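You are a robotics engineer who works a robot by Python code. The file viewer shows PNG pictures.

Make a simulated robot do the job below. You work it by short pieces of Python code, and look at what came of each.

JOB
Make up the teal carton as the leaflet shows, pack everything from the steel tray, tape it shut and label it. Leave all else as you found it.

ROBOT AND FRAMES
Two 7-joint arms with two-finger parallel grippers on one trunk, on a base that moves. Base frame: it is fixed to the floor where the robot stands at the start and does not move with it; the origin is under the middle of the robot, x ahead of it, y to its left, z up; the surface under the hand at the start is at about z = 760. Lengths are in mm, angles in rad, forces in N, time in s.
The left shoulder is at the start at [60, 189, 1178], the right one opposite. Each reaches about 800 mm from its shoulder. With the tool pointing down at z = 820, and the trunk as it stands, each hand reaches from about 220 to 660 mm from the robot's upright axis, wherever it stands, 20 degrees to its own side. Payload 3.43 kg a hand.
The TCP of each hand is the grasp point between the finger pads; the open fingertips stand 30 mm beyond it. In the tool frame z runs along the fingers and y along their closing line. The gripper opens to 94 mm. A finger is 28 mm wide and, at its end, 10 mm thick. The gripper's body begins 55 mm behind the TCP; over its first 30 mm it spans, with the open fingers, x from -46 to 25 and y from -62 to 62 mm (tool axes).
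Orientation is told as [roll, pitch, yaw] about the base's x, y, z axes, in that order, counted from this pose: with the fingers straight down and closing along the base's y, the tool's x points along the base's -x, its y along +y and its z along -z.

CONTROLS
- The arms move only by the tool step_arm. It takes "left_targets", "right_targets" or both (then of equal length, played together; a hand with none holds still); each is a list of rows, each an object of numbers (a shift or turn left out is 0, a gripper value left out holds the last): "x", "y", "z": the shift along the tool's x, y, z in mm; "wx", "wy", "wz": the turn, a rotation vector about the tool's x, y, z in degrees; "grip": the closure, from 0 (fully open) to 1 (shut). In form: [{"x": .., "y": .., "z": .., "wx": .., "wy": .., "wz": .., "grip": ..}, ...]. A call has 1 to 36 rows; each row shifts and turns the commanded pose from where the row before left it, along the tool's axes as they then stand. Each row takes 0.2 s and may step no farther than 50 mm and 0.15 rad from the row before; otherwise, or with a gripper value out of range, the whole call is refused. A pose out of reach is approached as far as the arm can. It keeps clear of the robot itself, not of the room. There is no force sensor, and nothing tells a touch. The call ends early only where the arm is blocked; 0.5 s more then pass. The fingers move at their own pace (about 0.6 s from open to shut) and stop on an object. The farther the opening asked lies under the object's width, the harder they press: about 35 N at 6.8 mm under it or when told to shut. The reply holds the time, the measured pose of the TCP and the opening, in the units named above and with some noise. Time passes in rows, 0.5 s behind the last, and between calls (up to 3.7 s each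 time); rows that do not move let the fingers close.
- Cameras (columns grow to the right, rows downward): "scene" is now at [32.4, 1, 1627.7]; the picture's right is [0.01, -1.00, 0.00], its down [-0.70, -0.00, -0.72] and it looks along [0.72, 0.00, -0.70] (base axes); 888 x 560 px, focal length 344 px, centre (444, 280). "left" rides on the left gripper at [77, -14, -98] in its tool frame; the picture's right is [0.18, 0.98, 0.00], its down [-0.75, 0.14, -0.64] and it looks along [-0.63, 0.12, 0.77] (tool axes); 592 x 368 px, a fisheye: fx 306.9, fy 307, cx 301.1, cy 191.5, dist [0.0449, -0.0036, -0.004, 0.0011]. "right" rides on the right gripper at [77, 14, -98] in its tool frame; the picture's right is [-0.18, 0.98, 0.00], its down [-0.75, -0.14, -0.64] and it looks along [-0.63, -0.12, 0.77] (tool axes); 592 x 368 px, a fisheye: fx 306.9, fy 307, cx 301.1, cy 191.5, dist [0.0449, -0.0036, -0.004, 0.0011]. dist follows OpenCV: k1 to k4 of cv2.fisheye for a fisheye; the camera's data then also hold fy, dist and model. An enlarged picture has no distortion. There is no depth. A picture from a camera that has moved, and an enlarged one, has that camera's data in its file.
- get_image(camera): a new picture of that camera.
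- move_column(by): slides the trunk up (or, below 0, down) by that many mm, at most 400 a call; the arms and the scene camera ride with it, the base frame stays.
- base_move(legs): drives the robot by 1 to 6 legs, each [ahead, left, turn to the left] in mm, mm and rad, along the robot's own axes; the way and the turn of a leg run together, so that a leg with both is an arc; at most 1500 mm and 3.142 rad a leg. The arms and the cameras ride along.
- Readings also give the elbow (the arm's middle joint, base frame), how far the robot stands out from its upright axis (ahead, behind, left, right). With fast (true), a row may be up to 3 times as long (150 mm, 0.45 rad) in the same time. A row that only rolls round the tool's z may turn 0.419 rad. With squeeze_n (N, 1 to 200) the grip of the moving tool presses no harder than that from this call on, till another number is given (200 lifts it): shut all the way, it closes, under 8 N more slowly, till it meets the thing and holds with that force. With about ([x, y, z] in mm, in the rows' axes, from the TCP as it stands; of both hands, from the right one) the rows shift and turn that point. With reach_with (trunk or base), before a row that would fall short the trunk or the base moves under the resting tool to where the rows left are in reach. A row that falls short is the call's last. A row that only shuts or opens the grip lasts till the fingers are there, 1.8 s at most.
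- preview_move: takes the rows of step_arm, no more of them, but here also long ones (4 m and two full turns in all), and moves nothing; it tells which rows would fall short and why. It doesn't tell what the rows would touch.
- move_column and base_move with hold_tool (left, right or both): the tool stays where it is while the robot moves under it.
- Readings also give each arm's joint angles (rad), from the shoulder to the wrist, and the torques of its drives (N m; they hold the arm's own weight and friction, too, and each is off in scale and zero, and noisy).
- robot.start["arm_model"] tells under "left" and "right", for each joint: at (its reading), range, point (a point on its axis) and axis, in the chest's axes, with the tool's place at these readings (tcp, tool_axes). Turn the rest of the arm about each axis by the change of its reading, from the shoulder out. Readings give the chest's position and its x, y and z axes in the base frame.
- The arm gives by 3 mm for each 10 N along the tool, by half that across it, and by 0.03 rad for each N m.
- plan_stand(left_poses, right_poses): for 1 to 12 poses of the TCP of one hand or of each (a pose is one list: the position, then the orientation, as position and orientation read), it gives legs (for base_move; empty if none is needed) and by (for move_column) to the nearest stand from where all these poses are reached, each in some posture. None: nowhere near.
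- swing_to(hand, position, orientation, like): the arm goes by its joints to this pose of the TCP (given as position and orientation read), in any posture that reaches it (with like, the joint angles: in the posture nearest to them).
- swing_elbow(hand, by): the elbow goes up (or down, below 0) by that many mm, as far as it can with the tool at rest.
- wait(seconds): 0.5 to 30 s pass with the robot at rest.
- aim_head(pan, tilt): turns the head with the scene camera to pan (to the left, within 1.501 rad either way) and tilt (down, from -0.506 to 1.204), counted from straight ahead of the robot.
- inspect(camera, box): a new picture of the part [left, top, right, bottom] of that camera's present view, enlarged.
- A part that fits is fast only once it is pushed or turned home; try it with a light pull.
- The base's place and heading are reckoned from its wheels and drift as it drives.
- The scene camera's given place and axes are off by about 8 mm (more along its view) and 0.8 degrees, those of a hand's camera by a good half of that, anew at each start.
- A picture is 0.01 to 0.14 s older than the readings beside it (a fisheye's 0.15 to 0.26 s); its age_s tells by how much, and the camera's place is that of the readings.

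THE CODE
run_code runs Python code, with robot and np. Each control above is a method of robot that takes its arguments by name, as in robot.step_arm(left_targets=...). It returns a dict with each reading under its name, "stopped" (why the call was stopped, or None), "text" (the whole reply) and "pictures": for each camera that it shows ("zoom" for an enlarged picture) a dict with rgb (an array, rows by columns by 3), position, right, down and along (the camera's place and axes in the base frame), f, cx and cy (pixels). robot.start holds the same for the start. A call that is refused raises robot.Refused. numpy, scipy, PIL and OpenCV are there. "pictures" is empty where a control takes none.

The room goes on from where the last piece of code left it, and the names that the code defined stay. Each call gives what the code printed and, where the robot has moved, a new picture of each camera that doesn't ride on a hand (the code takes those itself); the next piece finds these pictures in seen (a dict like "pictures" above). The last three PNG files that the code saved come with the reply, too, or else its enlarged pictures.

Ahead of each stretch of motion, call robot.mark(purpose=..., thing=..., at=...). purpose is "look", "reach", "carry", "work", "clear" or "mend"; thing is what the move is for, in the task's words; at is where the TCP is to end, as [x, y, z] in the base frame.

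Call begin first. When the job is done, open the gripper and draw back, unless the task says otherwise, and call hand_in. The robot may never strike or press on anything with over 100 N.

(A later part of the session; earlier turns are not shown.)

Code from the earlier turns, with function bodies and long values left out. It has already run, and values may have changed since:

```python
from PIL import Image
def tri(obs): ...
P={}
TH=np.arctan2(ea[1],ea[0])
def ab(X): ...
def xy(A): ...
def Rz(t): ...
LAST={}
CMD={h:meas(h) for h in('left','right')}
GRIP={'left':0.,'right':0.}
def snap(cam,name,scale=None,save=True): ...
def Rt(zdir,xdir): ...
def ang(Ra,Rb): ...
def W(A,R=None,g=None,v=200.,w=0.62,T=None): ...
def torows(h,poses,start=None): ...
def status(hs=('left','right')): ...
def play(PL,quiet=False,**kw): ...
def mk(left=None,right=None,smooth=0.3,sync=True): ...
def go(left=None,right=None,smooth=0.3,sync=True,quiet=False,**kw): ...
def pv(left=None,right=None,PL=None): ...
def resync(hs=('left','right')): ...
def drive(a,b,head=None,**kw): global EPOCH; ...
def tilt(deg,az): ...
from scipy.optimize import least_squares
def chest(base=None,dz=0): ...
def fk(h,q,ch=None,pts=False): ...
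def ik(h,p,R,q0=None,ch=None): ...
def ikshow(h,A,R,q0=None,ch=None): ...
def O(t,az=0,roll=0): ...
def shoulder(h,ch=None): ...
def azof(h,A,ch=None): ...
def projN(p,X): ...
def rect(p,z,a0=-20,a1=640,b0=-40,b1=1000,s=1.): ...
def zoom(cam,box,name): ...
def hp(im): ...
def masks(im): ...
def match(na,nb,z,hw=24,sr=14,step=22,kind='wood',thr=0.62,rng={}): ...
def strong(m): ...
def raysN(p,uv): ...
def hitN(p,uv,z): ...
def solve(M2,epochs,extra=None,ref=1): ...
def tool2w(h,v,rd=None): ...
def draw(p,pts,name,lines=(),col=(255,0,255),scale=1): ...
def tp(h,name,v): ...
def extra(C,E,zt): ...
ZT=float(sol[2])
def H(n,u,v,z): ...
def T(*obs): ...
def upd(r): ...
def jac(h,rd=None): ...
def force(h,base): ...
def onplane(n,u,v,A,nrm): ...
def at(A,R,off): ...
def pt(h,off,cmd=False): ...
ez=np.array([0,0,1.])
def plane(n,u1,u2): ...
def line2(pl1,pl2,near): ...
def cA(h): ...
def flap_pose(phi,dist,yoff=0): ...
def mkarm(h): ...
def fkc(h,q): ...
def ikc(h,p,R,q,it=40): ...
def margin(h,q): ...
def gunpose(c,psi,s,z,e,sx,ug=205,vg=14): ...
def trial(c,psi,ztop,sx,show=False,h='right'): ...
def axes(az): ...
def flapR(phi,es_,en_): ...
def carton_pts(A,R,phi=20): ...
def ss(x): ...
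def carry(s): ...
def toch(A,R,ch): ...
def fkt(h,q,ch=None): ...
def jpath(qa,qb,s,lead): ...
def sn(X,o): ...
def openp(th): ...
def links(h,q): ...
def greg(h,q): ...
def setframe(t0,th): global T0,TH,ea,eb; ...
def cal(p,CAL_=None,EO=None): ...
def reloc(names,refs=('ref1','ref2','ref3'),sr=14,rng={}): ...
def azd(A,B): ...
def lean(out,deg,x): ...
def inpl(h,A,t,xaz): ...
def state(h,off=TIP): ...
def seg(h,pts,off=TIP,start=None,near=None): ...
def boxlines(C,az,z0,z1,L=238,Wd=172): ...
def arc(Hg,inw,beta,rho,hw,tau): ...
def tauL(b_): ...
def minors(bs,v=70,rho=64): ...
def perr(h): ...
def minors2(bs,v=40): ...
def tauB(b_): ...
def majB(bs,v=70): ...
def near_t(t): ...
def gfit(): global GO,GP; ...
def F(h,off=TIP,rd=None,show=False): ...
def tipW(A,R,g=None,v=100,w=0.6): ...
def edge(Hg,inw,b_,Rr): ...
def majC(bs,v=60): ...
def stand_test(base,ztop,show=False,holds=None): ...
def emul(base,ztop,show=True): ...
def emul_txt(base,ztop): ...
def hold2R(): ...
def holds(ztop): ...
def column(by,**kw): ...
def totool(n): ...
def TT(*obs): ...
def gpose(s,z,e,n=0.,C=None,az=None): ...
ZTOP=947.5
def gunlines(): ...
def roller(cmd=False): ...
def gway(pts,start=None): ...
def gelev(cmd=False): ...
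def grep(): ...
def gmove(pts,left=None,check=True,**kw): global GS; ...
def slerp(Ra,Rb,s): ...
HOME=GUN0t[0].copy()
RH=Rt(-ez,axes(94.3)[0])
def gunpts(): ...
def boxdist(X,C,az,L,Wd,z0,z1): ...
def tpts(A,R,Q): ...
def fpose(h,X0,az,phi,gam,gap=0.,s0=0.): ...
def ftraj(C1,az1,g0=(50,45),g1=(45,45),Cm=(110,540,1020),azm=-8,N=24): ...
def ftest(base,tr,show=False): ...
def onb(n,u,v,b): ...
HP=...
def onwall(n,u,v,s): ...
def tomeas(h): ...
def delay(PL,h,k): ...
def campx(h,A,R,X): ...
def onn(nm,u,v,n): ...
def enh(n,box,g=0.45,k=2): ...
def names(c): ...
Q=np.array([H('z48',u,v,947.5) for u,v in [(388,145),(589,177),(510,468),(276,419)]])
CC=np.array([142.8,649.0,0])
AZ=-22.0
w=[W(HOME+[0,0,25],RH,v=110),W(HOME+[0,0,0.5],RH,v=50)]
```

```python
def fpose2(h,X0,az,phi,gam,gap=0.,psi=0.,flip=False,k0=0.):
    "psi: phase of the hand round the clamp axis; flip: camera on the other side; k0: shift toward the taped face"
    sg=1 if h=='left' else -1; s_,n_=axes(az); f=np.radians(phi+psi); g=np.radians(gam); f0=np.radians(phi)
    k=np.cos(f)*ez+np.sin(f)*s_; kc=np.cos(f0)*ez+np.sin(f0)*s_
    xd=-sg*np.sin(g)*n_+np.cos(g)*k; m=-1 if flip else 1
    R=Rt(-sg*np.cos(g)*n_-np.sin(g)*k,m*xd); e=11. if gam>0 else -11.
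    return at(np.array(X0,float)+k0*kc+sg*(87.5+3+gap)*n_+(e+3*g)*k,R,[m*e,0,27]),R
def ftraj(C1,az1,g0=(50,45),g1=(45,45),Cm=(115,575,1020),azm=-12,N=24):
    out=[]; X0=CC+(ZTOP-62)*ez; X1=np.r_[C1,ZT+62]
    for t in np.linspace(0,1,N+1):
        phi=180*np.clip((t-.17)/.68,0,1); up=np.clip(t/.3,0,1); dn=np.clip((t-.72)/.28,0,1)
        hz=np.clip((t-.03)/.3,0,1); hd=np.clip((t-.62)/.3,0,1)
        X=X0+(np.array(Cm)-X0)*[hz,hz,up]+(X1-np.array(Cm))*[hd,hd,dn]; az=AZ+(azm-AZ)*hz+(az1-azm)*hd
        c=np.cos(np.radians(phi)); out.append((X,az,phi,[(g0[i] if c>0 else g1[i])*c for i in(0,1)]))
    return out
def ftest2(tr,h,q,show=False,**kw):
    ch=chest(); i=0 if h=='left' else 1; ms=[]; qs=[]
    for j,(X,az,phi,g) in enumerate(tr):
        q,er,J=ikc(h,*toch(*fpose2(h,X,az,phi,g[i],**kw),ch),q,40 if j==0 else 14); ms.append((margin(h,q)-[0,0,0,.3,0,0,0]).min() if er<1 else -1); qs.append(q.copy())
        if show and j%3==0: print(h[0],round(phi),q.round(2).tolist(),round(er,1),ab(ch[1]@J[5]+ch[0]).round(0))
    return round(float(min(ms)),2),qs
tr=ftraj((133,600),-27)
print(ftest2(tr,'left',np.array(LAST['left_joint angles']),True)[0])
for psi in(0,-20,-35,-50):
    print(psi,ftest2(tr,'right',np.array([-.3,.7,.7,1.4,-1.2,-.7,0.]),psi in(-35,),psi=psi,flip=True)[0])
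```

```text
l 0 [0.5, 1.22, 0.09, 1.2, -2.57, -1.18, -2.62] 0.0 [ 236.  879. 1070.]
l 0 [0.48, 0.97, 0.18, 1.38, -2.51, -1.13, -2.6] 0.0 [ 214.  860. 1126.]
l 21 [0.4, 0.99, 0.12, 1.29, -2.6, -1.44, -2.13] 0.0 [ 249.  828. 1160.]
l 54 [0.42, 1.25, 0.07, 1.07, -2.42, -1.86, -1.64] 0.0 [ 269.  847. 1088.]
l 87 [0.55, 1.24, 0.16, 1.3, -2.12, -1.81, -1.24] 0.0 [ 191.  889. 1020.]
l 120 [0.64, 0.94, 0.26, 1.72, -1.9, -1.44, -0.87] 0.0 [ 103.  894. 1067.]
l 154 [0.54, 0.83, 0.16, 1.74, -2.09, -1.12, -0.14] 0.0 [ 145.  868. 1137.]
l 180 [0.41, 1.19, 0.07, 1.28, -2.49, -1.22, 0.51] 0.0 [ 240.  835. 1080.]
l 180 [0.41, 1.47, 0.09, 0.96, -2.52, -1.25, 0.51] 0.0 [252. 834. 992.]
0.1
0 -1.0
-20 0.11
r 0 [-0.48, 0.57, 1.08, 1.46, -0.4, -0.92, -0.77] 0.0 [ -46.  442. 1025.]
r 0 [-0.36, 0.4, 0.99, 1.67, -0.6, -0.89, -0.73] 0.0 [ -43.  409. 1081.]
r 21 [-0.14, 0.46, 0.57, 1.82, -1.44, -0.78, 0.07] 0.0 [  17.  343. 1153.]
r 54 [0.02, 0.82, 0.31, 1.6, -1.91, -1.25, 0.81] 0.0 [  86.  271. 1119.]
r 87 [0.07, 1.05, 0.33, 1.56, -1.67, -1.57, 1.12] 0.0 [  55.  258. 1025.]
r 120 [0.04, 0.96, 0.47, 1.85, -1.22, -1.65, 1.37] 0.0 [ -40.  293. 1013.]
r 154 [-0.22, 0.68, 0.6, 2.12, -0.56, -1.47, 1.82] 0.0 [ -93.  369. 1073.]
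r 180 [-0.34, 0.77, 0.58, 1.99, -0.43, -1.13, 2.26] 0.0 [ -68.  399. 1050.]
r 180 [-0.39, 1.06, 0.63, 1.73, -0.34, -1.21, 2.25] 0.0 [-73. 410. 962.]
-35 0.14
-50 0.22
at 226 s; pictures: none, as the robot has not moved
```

```python
PSI=-25
def gamL(phi): return np.interp(phi,[0,60,100,150,180],[50,0,-22,-42,-45])
def gamR(phi): return np.interp(phi,[0,20,100,180],[45,45,0,-45])
def fp(h,X,az,phi,gap): 
    return fpose2(h,X,az,phi,gamL(phi),gap) if h=='left' else fpose2(h,X,az,phi,gamR(phi),gap,psi=PSI,flip=True)
tr=ftraj((133,600),-27,N=40)
for h,q in(('left',np.array(LAST['left_joint angles'])),('right',np.array([-.4,.6,1,1.4,-.6,-.8,-.5]))):
    for j,(X,az,phi,_) in enumerate(tr):
        q,er,J=ikc(h,*toch(*fp(h,X,az,phi,0),chest()),q,40 if j==0 else 14)
        if j==0 and h=='right': qRs=q.copy()
        if j%5==0: print(h[0],round(phi),q.round(2).tolist(),round(er,1),ab(chest()[1]@J[5]+chest()[0]).round(0))
X0=CC+(ZTOP-62)*ez
AR,RR=fp('right',X0+[0,0,20],AZ,0,25); qRg,er,_=ikc('right',*toch(AR,RR,chest()),qRs); print(qRg.round(2).tolist(),er)
Ac,Rc=tomeas('right'); q1,er,_=ikc('right',*toch(Ac+[0,0,70],Rc,chest()),np.array(LAST['right_joint angles']),8)
rp=[]
for s in np.linspace(0,1,13)[1:]:
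    q=jpath(q1,qRg,s,[(.1,1),(0,.8),(0,1),(0,.9),(.3,1),(0,1),(0,.9)]); A,R=fkt('right',q); rp.append((A,R))
    X=tpts(A,R,HP*[1,1,1]); X=np.vstack([X,tpts(A,R,np.array([[97,y,z] for y in(-5,33) for z in(-80,-115)]))]); print(A.round(0),round(boxdist(X,CC,AZ,245,176,761,950)),X[:,2].min().round(0))
```

```text
l 0 [0.5, 1.22, 0.09, 1.2, -2.57, -1.18, -2.62] 0.0 [ 236.  879. 1070.]
l 0 [0.48, 0.96, 0.21, 1.36, -2.52, -1.14, -2.59] 0.0 [ 214.  860. 1126.]
l 21 [0.47, 1.07, 0.16, 1.22, -2.45, -1.56, -2.22] 0.0 [ 241.  866. 1116.]
l 54 [0.54, 1.21, 0.18, 1.28, -2.15, -1.79, -1.8] 0.0 [ 198.  887. 1031.]
l 87 [0.63, 1.12, 0.25, 1.56, -1.93, -1.66, -1.41] 0.0 [ 121.  898. 1017.]
l 120 [0.65, 0.87, 0.28, 1.85, -1.8, -1.34, -0.95] 0.0 [  77.  887. 1081.]
l 154 [0.53, 0.81, 0.16, 1.77, -2.08, -1.08, -0.15] 0.0 [ 140.  864. 1143.]
l 180 [0.41, 1.18, 0.09, 1.26, -2.49, -1.23, 0.51] 0.0 [ 240.  835. 1080.]
l 180 [0.41, 1.46, 0.11, 0.94, -2.52, -1.25, 0.51] 0.0 [252. 834. 992.]
r 0 [-0.43, 0.58, 0.99, 1.48, -0.61, -0.8, -0.52] 0.0 [ -22.  433. 1039.]
r 0 [-0.32, 0.43, 0.89, 1.67, -0.82, -0.77, -0.44] 0.0 [ -18.  400. 1095.]
r 21 [-0.14, 0.55, 0.41, 1.8, -1.69, -0.77, 0.44] 0.0 [  45.  342. 1165.]
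r 54 [0.02, 0.9, 0.25, 1.55, -1.96, -1.33, 1.0] 0.0 [ 101.  267. 1110.]
r 87 [0.07, 1.07, 0.27, 1.53, -1.75, -1.56, 1.36] 0.0 [  73.  255. 1034.]
r 120 [0.07, 1.0, 0.35, 1.78, -1.44, -1.55, 1.68] 0.0 [   2.  273. 1024.]
r 154 [-0.09, 0.74, 0.48, 2.07, -0.91, -1.35, 2.05] 0.0 [ -60.  334. 1073.]
r 180 [-0.29, 0.77, 0.49, 2.0, -0.6, -0.97, 2.47] 0.0 [ -45.  388. 1065.]
r 180 [-0.33, 1.06, 0.53, 1.78, -0.5, -1.06, 2.42] 0.0 [-50. 399. 976.]
[-0.36, 0.51, 0.96, 1.6, -0.67, -0.82, -0.53] 1.1457157353758233e-13
[178. 191. 871.] 230 838.0
[186. 209. 876.] 215 841.0
[194. 232. 883.] 202 846.0
[199. 253. 891.] 198 853.0
[201. 277. 900.] 179 864.0
[201. 304. 911.] 159 877.0
[197. 336. 922.] 127 887.0
[189. 371. 934.] 105 896.0
[175. 409. 947.] 82 906.0
[148. 447. 946.] 60 903.0
[107. 484. 930.] 46 886.0
[ 80. 521. 928.] 23 885.0
at 226 s; pictures: none, as the robot has not moved
```

```python
rw=[W(None,None,g=0.45,T=0.4),W(Ac+[0,0,70],Rc,v=140)]+[W(A,R,g=0.5,v=230,w=0.7) for A,R in rp[1:]]+[W(*fp('right',X0,AZ,0,9),v=70)]
lw=[W(*fp('left',X0+[0,0,15],AZ,0,22),v=100),W(*fp('left',X0,AZ,0,9),v=60)]
PL={'right':mk(right=rw)['right'],'left':mk(left=lw)['left']}; PL=delay(PL,'left',len(PL['right'])-len(PL['left']))
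pv(PL=PL)
robot.mark(purpose='reach',thing='long walls of the teal carton',at=[float(v) for v in PL['right'][-1][0]])
play(PL)
snap('left','l51',save=False); snap('left','l51'); snap('right','r51')
zoom('scene',[280,260,480,440],'z51')
```

```text
rows 29 every row is in reach
R [ 83.8 538.  907.2] err [-2.   2.3 -0.7] rot [ 0.  0. -0.] w 47.4 q [-0.41, 0.53, 1.06, 1.46, -0.63, -0.8, -0.52] tq [-0.54, -9.85, -7.73, -2.19, 0.08, -1.18, -0.01]
L [190.3 765.4 911.7] err [ 0.6  0.2 -1. ] rot [ 0.   0.2 -0.4] w 60.8 q [0.51, 1.35, -0.16, 1.31, -2.58, -1.19, -2.62] tq [-0.53, -17.67, -8.45, -3.18, 0.38, -0.78, 0.02]
at 233 s; pictures: scene, l51.png, r51.png, z51.png
```

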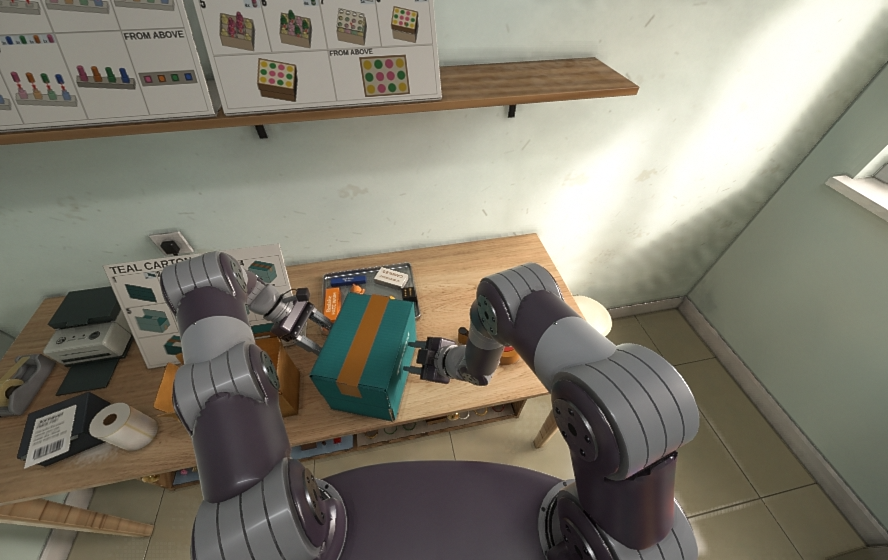

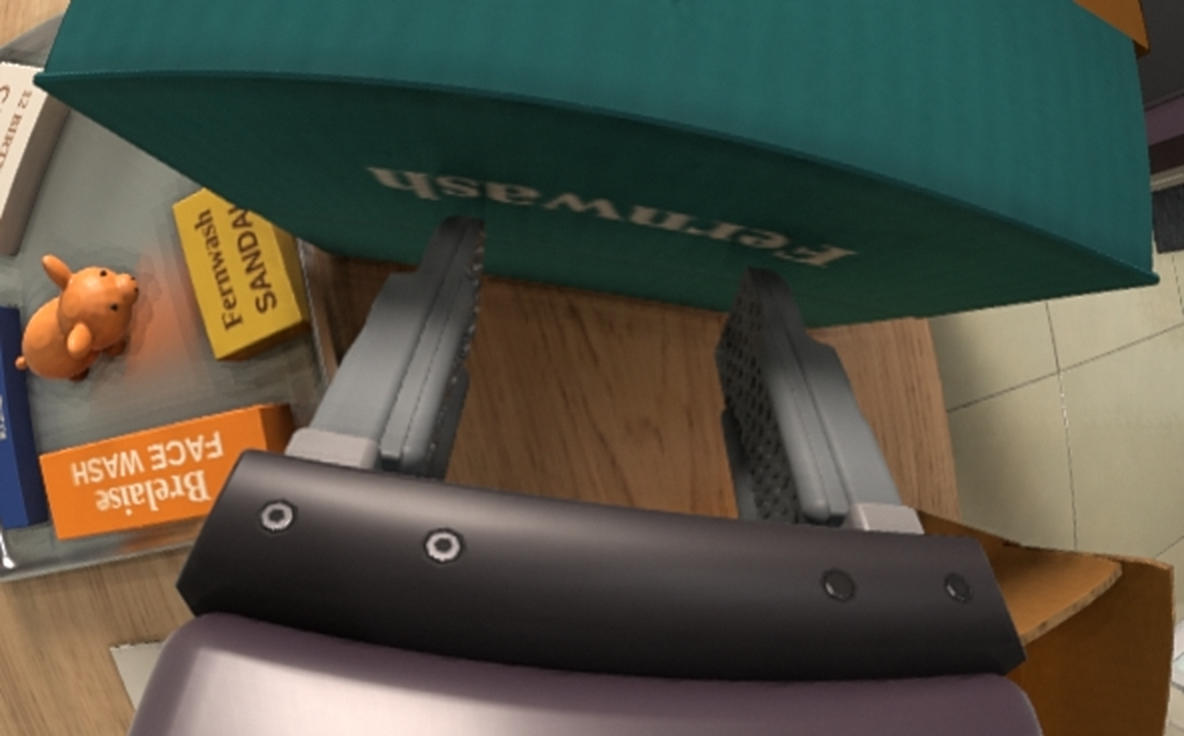

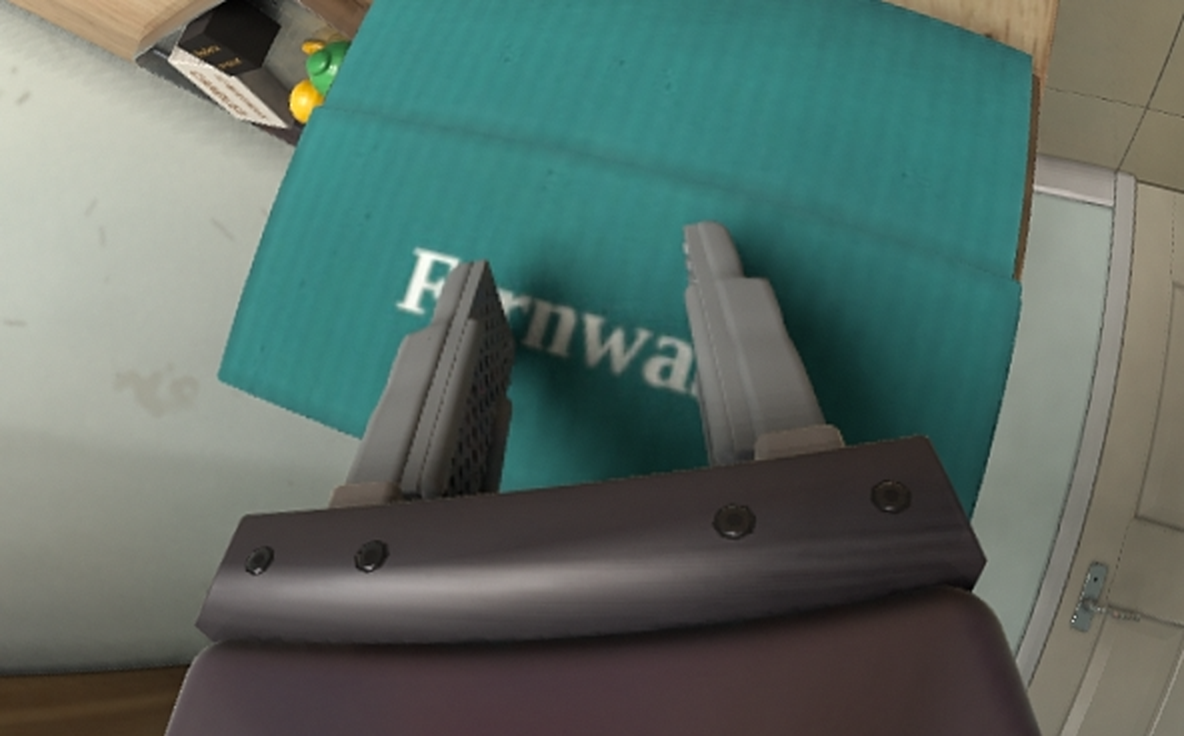

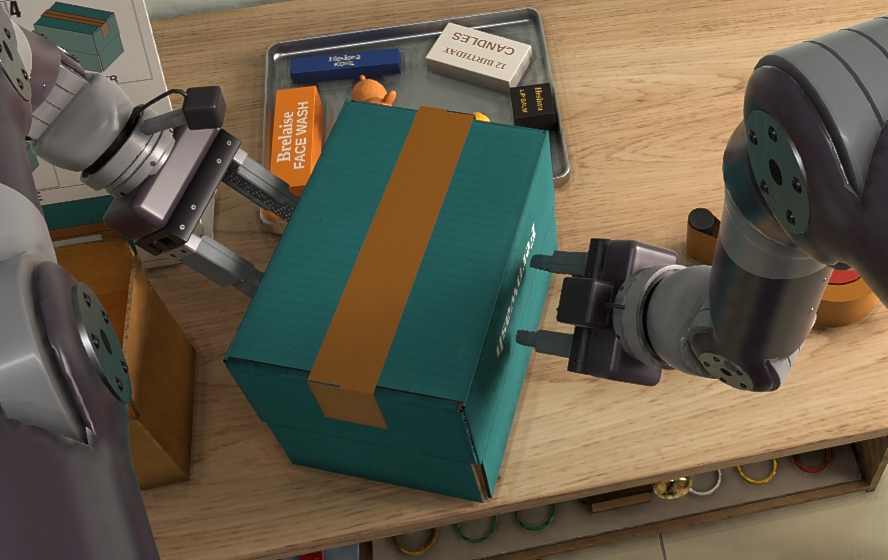

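```python
print('sandal',[H('l51',u/2,v/2,788).round(0).tolist() for u,v in [(173,205),(216,360),(303,322)]])
F0={h:F(h) for h in CMD}
robot.mark(purpose='reach',thing='long walls of the teal carton',at=[float(v) for v in xy(fp('right',X0,AZ,0,-3)[0])])
go(left=[W(*fp('left',X0,AZ,0,-3),v=25)],right=[W(*fp('right',X0,AZ,0,-3),v=25)])
def clampinfo(az):
    n_=axes(az)[1]
    print('Fn',[round(float((F(h)-F0[h])@n_),1) for h in('left','right')],'err n',[round(float(perr(h)@n_),1) for h in('left','right')],'F',[(F(h)-F0[h]).round(1).tolist() for h in('left','right')])
clampinfo(AZ)
snap('left','l52',save=False); snap('left','l52'); zoom('scene',[280,260,480,440],'z52')
```

```text
sandal [[346.0, 650.0, 788.0], [336.0, 724.0, 788.0], [293.0, 719.0, 788.0]]
L [188.3 758.5 914.3] err [3.1 4.5 1.6] rot [ 0.7 -0.4 -0.3] w 60.8 q [0.5, 1.33, -0.15, 1.35, -2.57, -1.16, -2.63] tq [-5.84, -15.09, -5.28, 0.75, 1.41, -3.01, 0.14]
R [ 86.4 543.  907.5] err [-3.9 -3.8 -0.4] rot [-0.2  0.  -0.5] w 47.5 q [-0.43, 0.53, 1.06, 1.45, -0.6, -0.79, -0.51] tq [-6.39, -11.09, -10.76, -4.86, -0.64, -3.29, 0.06]
Fn [13.8, -16.2] err n [5.3, -5.0] F [[5.7, 12.6, -0.1], [-6.4, -14.9, 2.1]]
at 234 s; pictures: scene, l52.png, z52.png
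```

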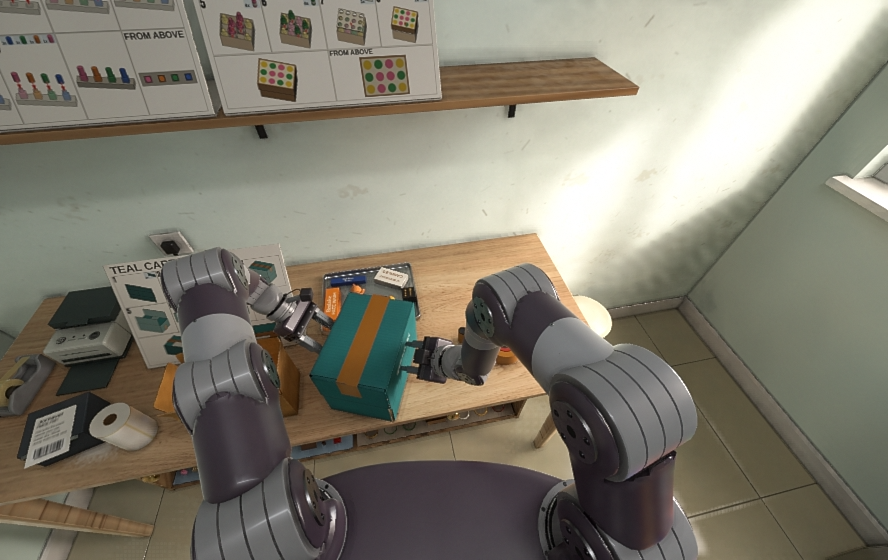

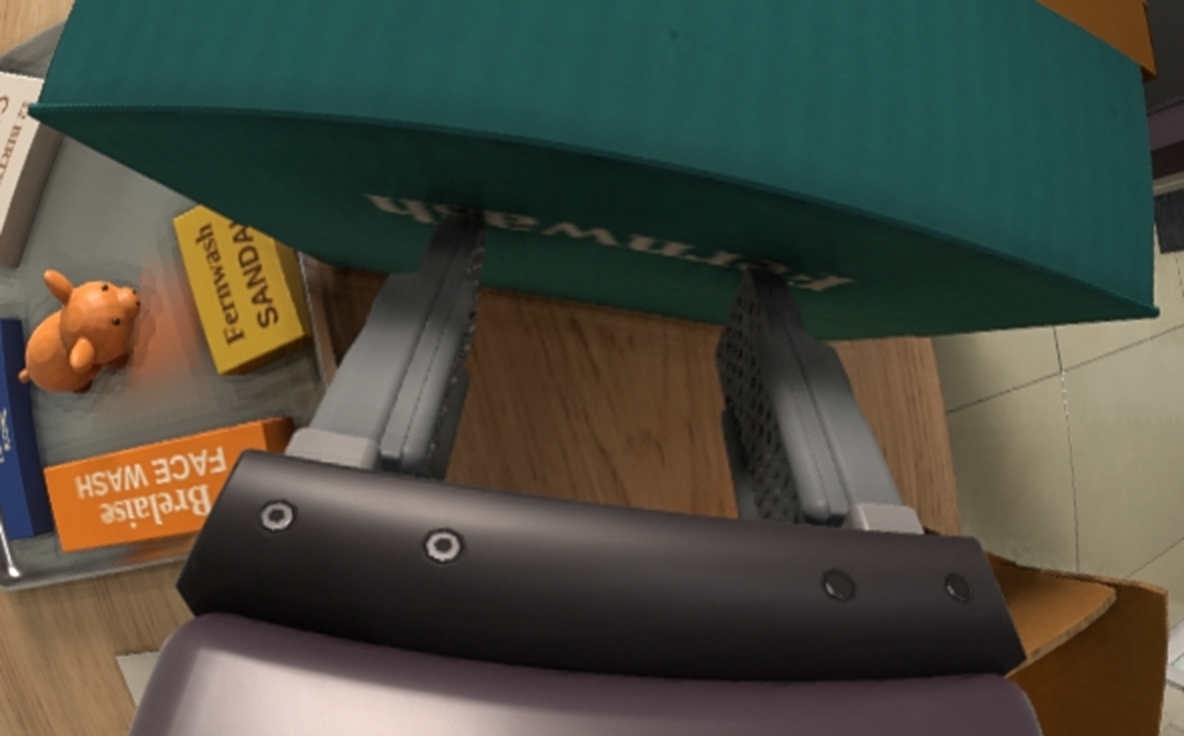

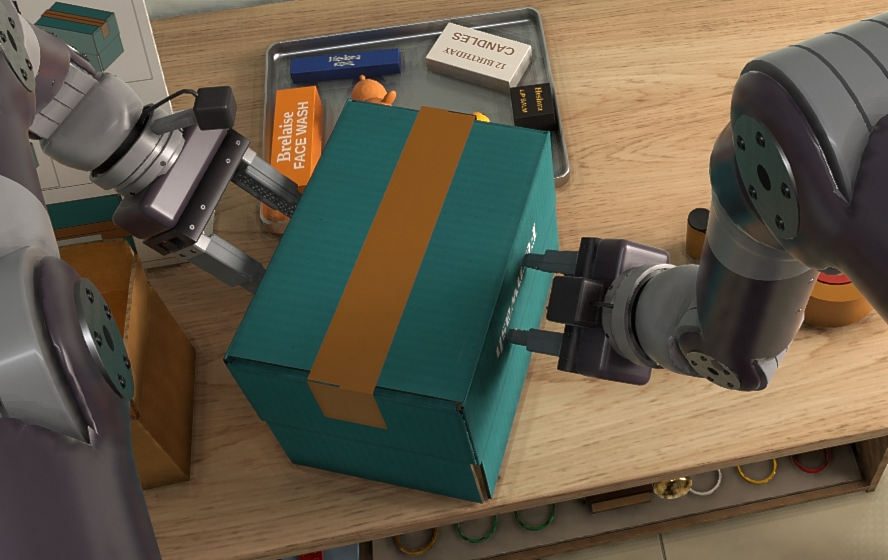

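```python
def both(states,v=160,w=0.64):
    "states: list of (X,az,phi,gap); same times for both hands"
    out={'left':[],'right':[]}; prev={h:tomeas(h) for h in out}
    for X,az,phi,gap in states:
        cur={h:fp(h,X,az,phi,gap) for h in out}
        T_=max(max(np.linalg.norm(cur[h][0]-prev[h][0])/v,ang(cur[h][1],prev[h][1])/w) for h in out)+1e-3
        for h in out: out[h].append(W(*cur[h],v=1e3,w=10,T=T_))
        prev=cur
    return out
tr=ftraj((133,600),-27,N=40)
ST=[(X,az,phi,-3) for X,az,phi,_ in tr]
def cartpts(X,az,phi):
    s_,n_=axes(az); f=np.radians(phi); k=np.cos(f)*ez+np.sin(f)*s_; sv=np.cos(f)*s_-np.sin(f)*ez
    return np.array([X+a*sv+b*n_+c*k for a in(-122,122) for b in(-88,88) for c in(62,-125)])
print([int(cartpts(*s[:3])[:,2].min()) for s in ST]); print([int(cartpts(*s[:3])[:,0].min()) for s in ST])
B=both(ST[1:]); PL=mk(**B); pv(PL=PL)
```

```text
[760, 771, 782, 794, 805, 816, 827, 836, 834, 834, 836, 841, 847, 845, 845, 847, 852, 859, 868, 879, 892, 893, 888, 885, 883, 883, 885, 888, 894, 897, 888, 881, 875, 870, 866, 848, 831, 813, 795, 778, 760]
[-3, -3, -4, -6, -8, -9, -11, -15, -30, -42, -53, -62, -68, -73, -74, -72, -68, -61, -53, -43, -30, -33, -45, -55, -63, -69, -72, -73, -71, -67, -61, -53, -43, -31, -18, -17, -16, -15, -15, -15, -15]
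rows 38 every row is in reach
at 234 s; pictures: scene
```

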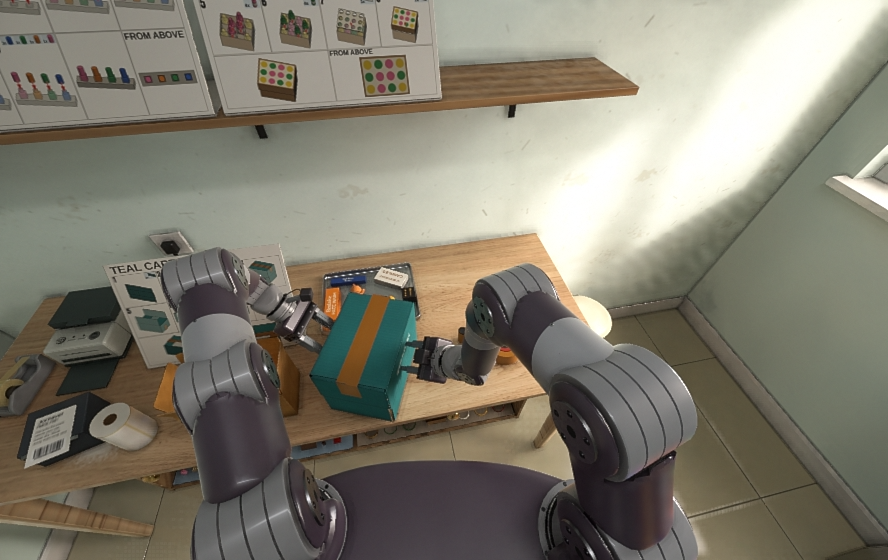

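```python
robot.mark(purpose='carry',thing='turn the teal carton upright',at=[float(v) for v in xy(fp('right',*ST[-1])[0])])
go(**both(ST[1:16])); clampinfo(ST[15][1]); print(ST[15])
zoom('scene',[270,200,530,440],'z53')
```

```text
L [ 143.4  691.9 1020.2] err [ 2.4  4.5 -1.3] rot [ 0.1 -0.1  0.3] w 60.8 q [0.55, 1.33, -0.07, 1.43, -2.15, -1.78, -1.82] tq [-5.86, -15.27, -5.73, -0.61, 0.56, -1.31, 0.14]
R [  95.5  455.6 1032.3] err [-2.  -4.  -0.1] rot [0.1 0.2 0.1] w 47.5 q [0.03, 0.84, 0.35, 1.5, -1.97, -1.33, 1.01] tq [-6.75, -12.18, -8.82, -2.86, 1.43, -2.42, -0.12]
Fn [14.1, -13.7] err n [4.9, -4.3] F [[3.7, 13.7, 1.9], [-1.0, -13.8, -0.9]]
(array([ 115.,  575., 1020.]), np.float64(-12.0), np.float64(54.264705882352935), -3)
at 237 s; pictures: scene, z53.png
```

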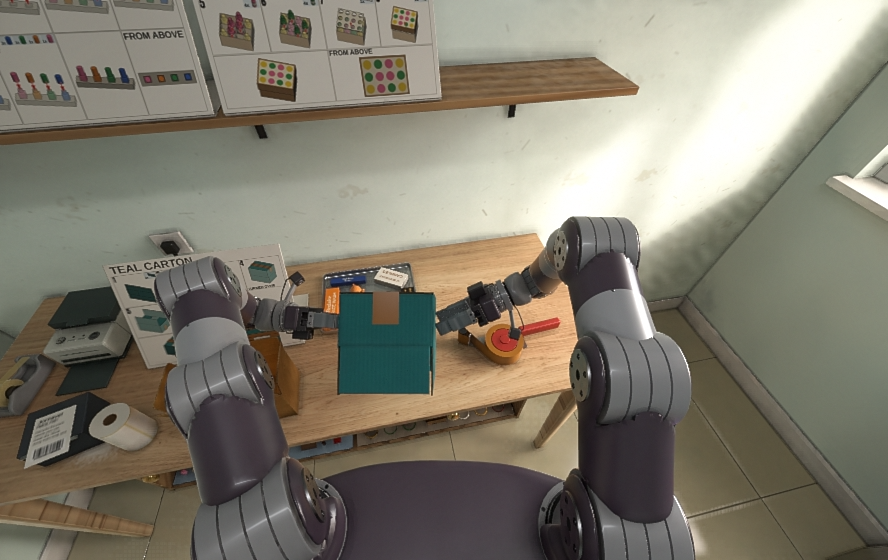

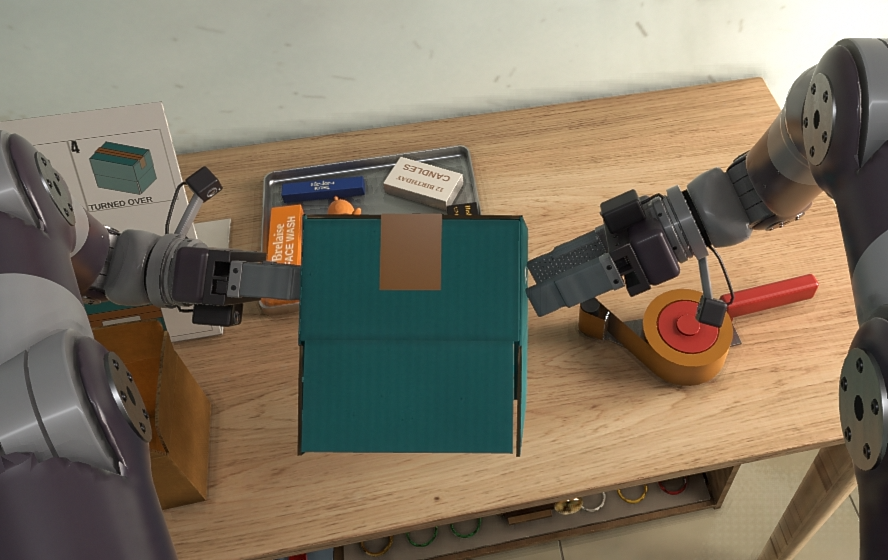

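```python
go(**both(ST[16:39])); clampinfo(ST[38][1]); print(ST[38])
zoom('scene',[280,260,490,440],'z54')
X,az,phi,_=ST[38]
draw(cal(P['z54']),[],'ov54',lines=boxlines(X*[1,1,0],az,X[2]-62,X[2]+123,245,176),scale=1.3)
snap('left','l54',save=False); snap('left','l54')
```

```text
L [188.8 706.2 884.2] err [3.8 4.3 1.6] rot [ 0.6 -0.2 -0.1] w 61.3 q [0.4, 1.45, -0.13, 1.21, -2.52, -1.23, 0.5] tq [-5.9, -15.65, -5.49, 0.29, 1.68, -2.88, 0.02]
R [ 66.1 500.2 878.8] err [-5.7 -2.6 -1.5] rot [-0.3  0.2 -0.6] w 47.2 q [-0.34, 0.97, 0.46, 1.94, -0.47, -1.07, 2.42] tq [-6.37, -13.01, -9.57, -3.63, -1.2, -3.41, -0.24]
Fn [13.8, -13.8] err n [5.6, -4.9] F [[5.6, 12.6, -0.9], [-6.8, -12.0, -1.5]]
(array([133. , 600. , 857.9]), np.float64(-27.0), np.float64(180.0), -3)
at 243 s; pictures: scene, z54.png, ov54.png, l54.png
```

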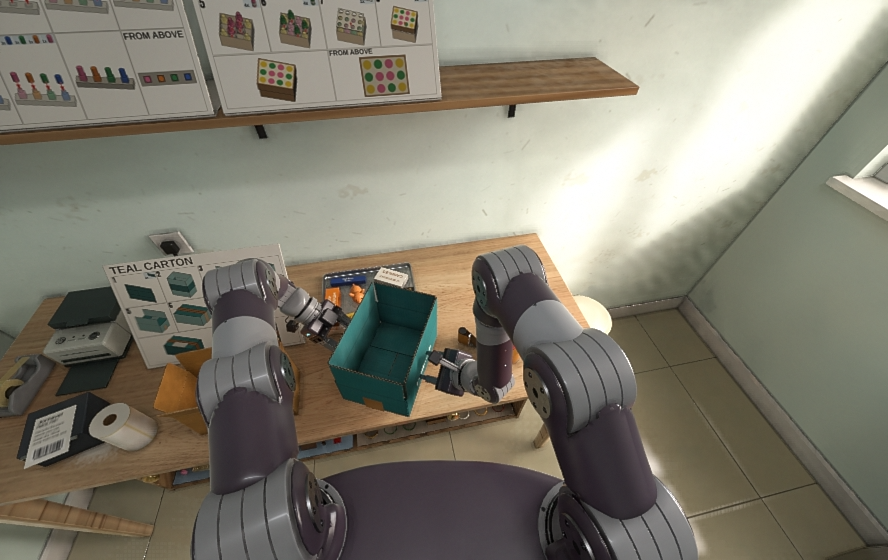

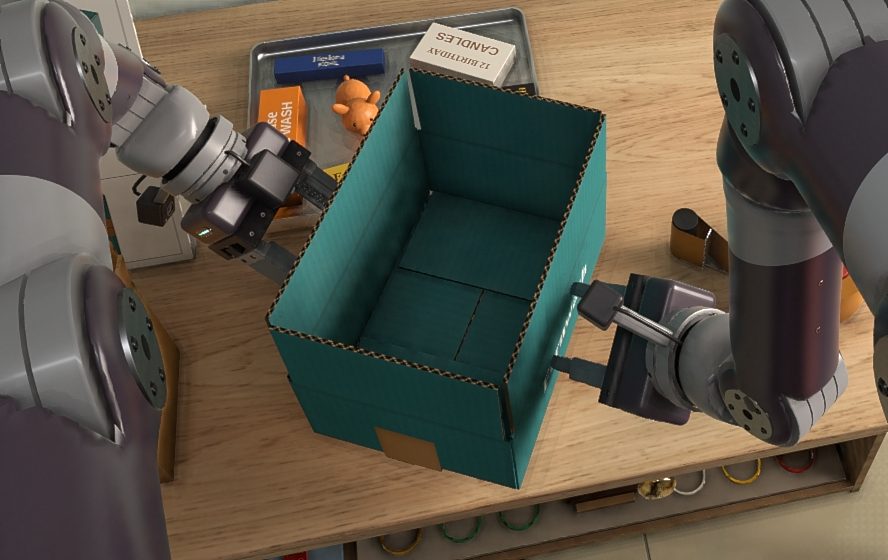

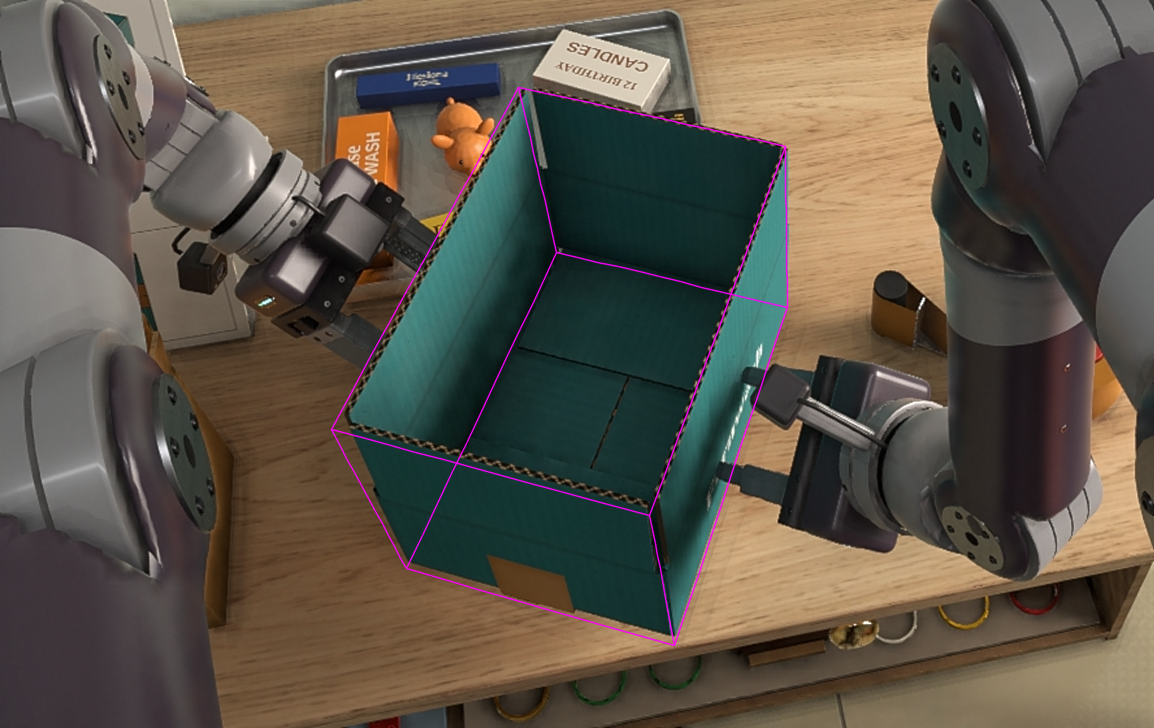

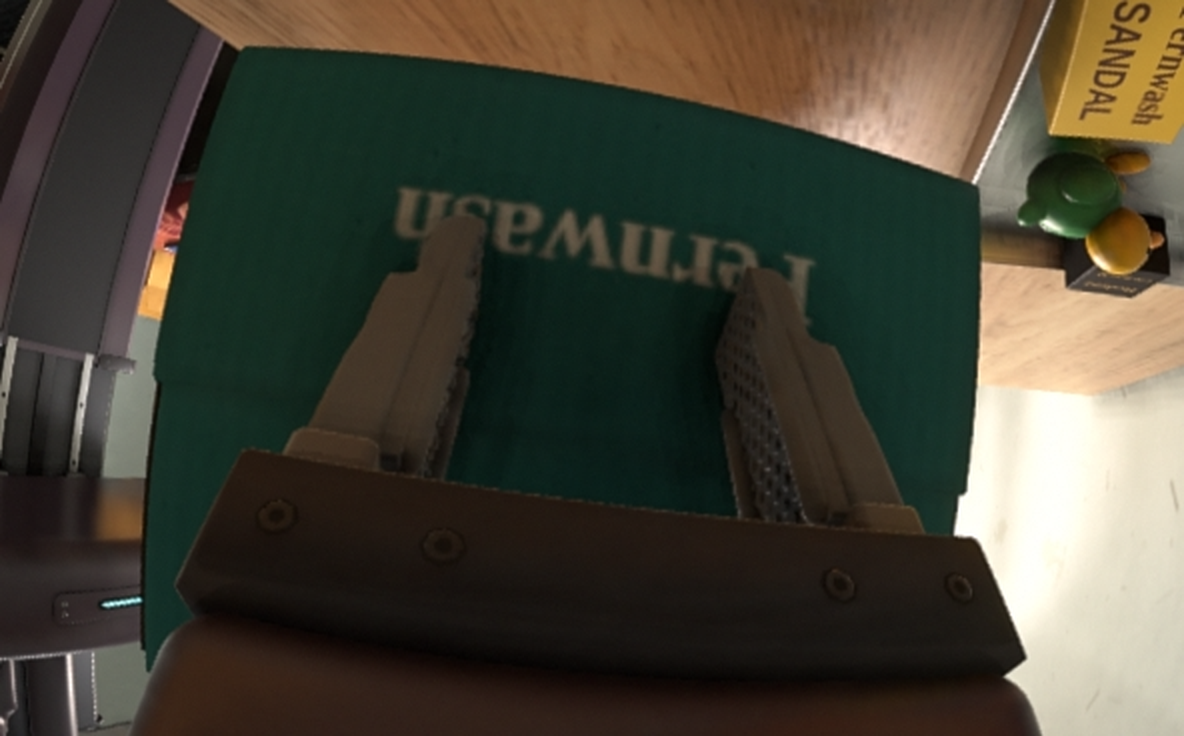

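```python
X,az,phi,_=ST[-1]
go(**both([(X+[0,0,8],az,phi,-3),(X-[0,0,1],az,phi,-3)],v=50)); clampinfo(az)
def torob(n,pose):
    p=dict(P[n]); Rr=Rz(-pose[2]); p.update(position=Rr@(p['position']-np.r_[pose[:2],0]),right=Rr@p['right'],down=Rr@p['down'],along=Rr@p['along']); return p
pa=torob('l22',[-128.2,14.2,0.62]); pb=torob('l47',[-86.7,70.6,0.033])
for a in[(45,180),(178,240)]:
    for b in[(853,135),(865,238)]:
        print(a,b,tri([(pa,a[0]/2,a[1]/2),(pb,b[0]/2,b[1]/2)]))
snap('left','l55',save=False); zoom('left',[0,0,160,250],'l55z')
Image.fromarray(P['l22']['rgb']).resize((1776,1104),Image.LANCZOS).crop((0,0,700,1000)).save('c22.png')
Image.fromarray(P['l47']['rgb']).resize((1776,1104),Image.LANCZOS).crop((1150,0,1776,600)).save('c47.png')
```

```text
L [189.1 706.3 847.3] err [4.2 4.4 1. ] rot [ 0.6 -0.3 -0.1] w 61.3 q [0.4, 1.55, -0.13, 1.1, -2.52, -1.23, 0.5] tq [-6.63, -14.56, -5.38, 0.31, 1.62, -2.86, -0.01]
R [ 66.3 499.9 844.3] err [-5.4 -2.9  0.3] rot [-0.5  0.2 -0.6] w 47.2 q [-0.34, 1.09, 0.47, 1.83, -0.47, -1.09, 2.4] tq [-5.39, -13.14, -9.43, -3.67, -1.18, -3.61, -0.19]
Fn [14.3, -11.8] err n [5.8, -5.1] F [[5.8, 13.1, -0.2], [-5.7, -10.3, -4.1]]
(45, 180) (853, 135) (array([158.2,  95. , 611.9]), [46.5, 46.5])
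(45, 180) (865, 238) (array([-128.5,  110.9,  223.9]), [4.7, 4.7])
(178, 240) (853, 135) (array([-184.8, -139.1,  162.7]), [11.5, 11.5])
(178, 240) (865, 238) (array([ 38.1,  47.9, 452.4]), [113.9, 113.9])
at 244 s; pictures: scene, l55z.png, c22.png, c47.png
```

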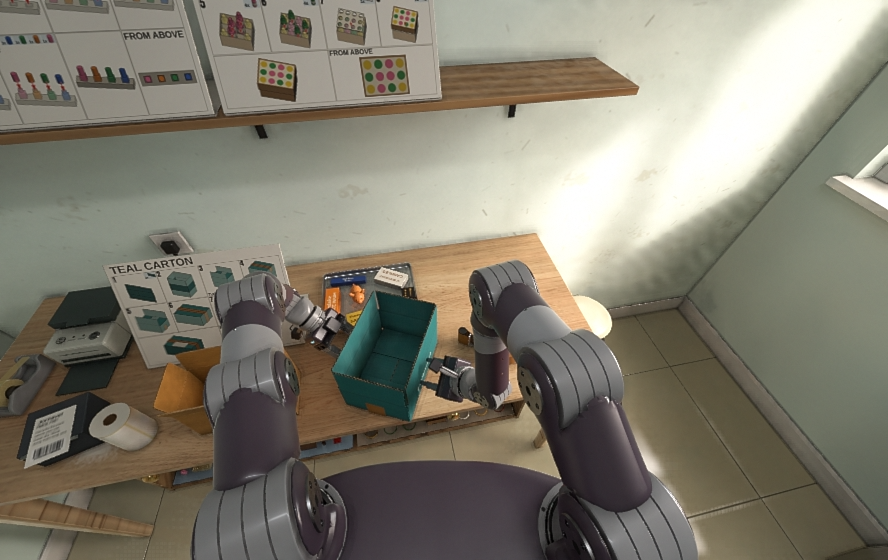

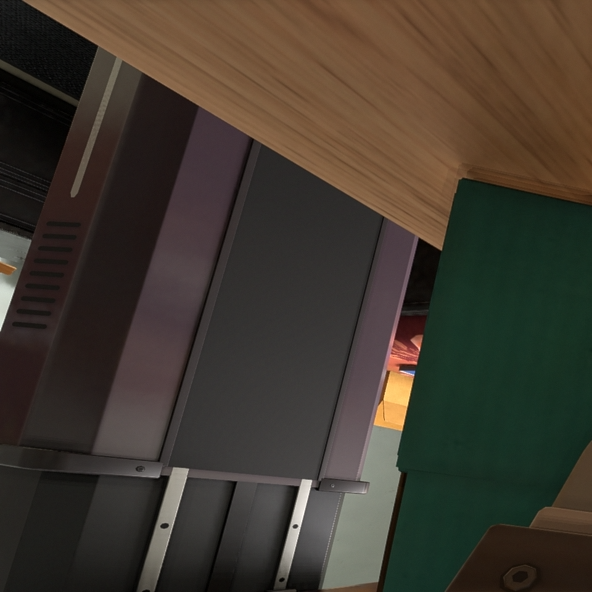

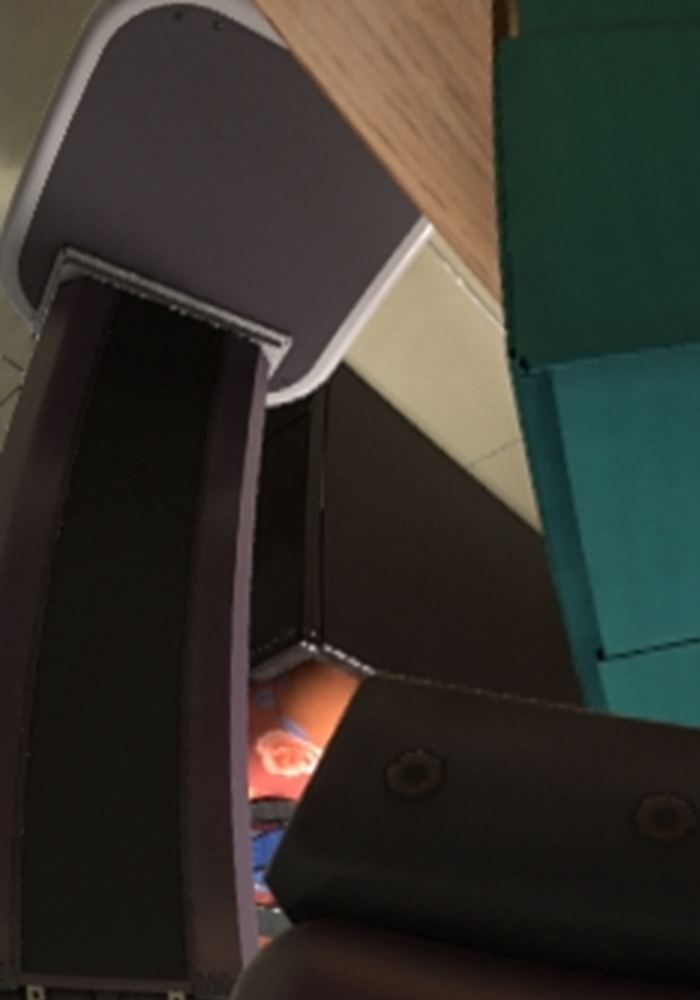

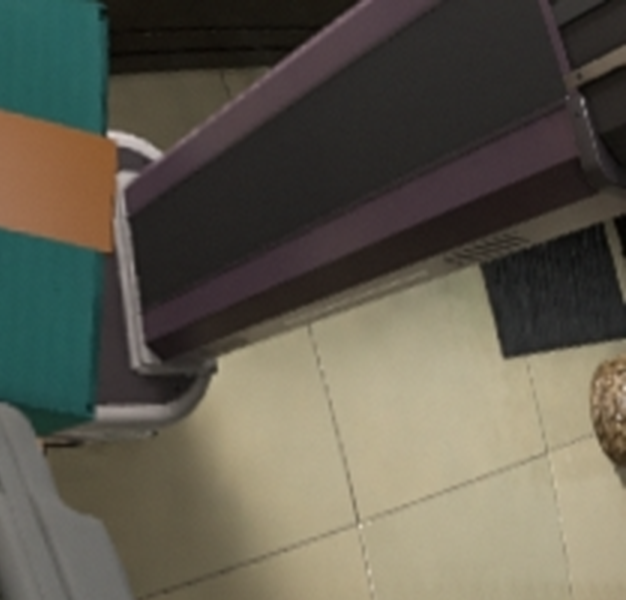

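```python
OBS={'wash':[('z49',[(161,229),(240,221),(235,434),(152,445)]),('z19',[(203,131),(250,146),(185,264),None]),('l51',[(29,270),(19,227.5),(128.5,202.5),None]),('l48z',[(350,513),(338,461),None,None])],
'kohl':[('z49',[(188,156),(408,135),(408,160),(187,187)]),('z19',[(239,98),(371,145),(362,163),(230,115)]),('l48z',[(278,520),(244,368),(276,364),(311,516)])],
'candles':[('z49',[(510,79),(677,128),(638,193),(463,155)]),('z23',[(594,1),(687,80),(637,109),(546,29)]),('l48z',[(180,299),(222,169),(301,196),(262,322)])],
'balm':[('z49',[(637,222),(716,212),(725,281),(644,291)]),('z23',[(631,122),(685,138),(672,180),(617,164)]),('l48z',[(316,184),(301,128),(359,119),(374,175)])],
'sandal':[('l51',[(108,180),(86.5,102.5),None,(151.5,161)]),('l52',[(108.5,186.5),(87,109.5),None,(153,167.5)]),('l48z',[None,(439,306),None,None]),('l35',[(502.5,21),(477,64),None,(476,19)])]}
def rect(x):
    s_,n_=axes(x[3]); c=np.array([x[0],x[1],x[2]]); return [c+i*x[4]/2*s_+j*x[5]/2*n_ for i,j in((1,1),(1,-1),(-1,-1),(-1,1))]
IT={}
for k,x0 in dict(wash=[385,762,795,0,125,40],kohl=[494,716,780,5,21,117],candles=[474,572,785,-33,56,100],balm=[386,524,790,0,41,41],sandal=[320,684,788,8,43,75]).items():
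    def f(x):
        C_=rect(x); o=[]
        for nm,uv in OBS[k]:
            p=cal(P[nm]); 
            for c,u in zip(C_,uv):
                if u: o+=list((projN(p,xy(c))-u)*np.linalg.norm(xy(c)-p['position'])/p['f'])
        return np.array(o)
    s=least_squares(f,x0,loss='soft_l1'); IT[k]=s.x; print(k,s.x.round(1).tolist(),np.abs(s.fun).max().round(1),np.sqrt((s.fun**2).mean()).round(1))
L=[]
for k,x in IT.items(): L+=boxlines(np.r_[x[:2],0],x[3],763,x[2],x[4],x[5])
for nm,sc in(('l51',2),('z49',1.3),('z23',1.3)): draw(cal(P[nm]),[],'o'+nm,lines=L,scale=sc)
```

```text
wash [381.9, 765.1, 795.2, -2.2, 125.2, 39.3] 1.7 0.8
kohl [493.5, 716.1, 771.7, -3.9, 20.4, 115.8] 5.0 1.7
candles [473.8, 571.5, 776.9, -31.5, 55.5, 100.0] 8.1 2.1
balm [386.0, 524.4, 787.4, -1.7, 41.3, 41.3] 2.7 0.9
sandal [317.8, 685.7, 793.8, 7.8, 42.3, 72.9] 5.2 1.7
at 244 s; pictures: ol51.png, oz49.png, oz23.png
```

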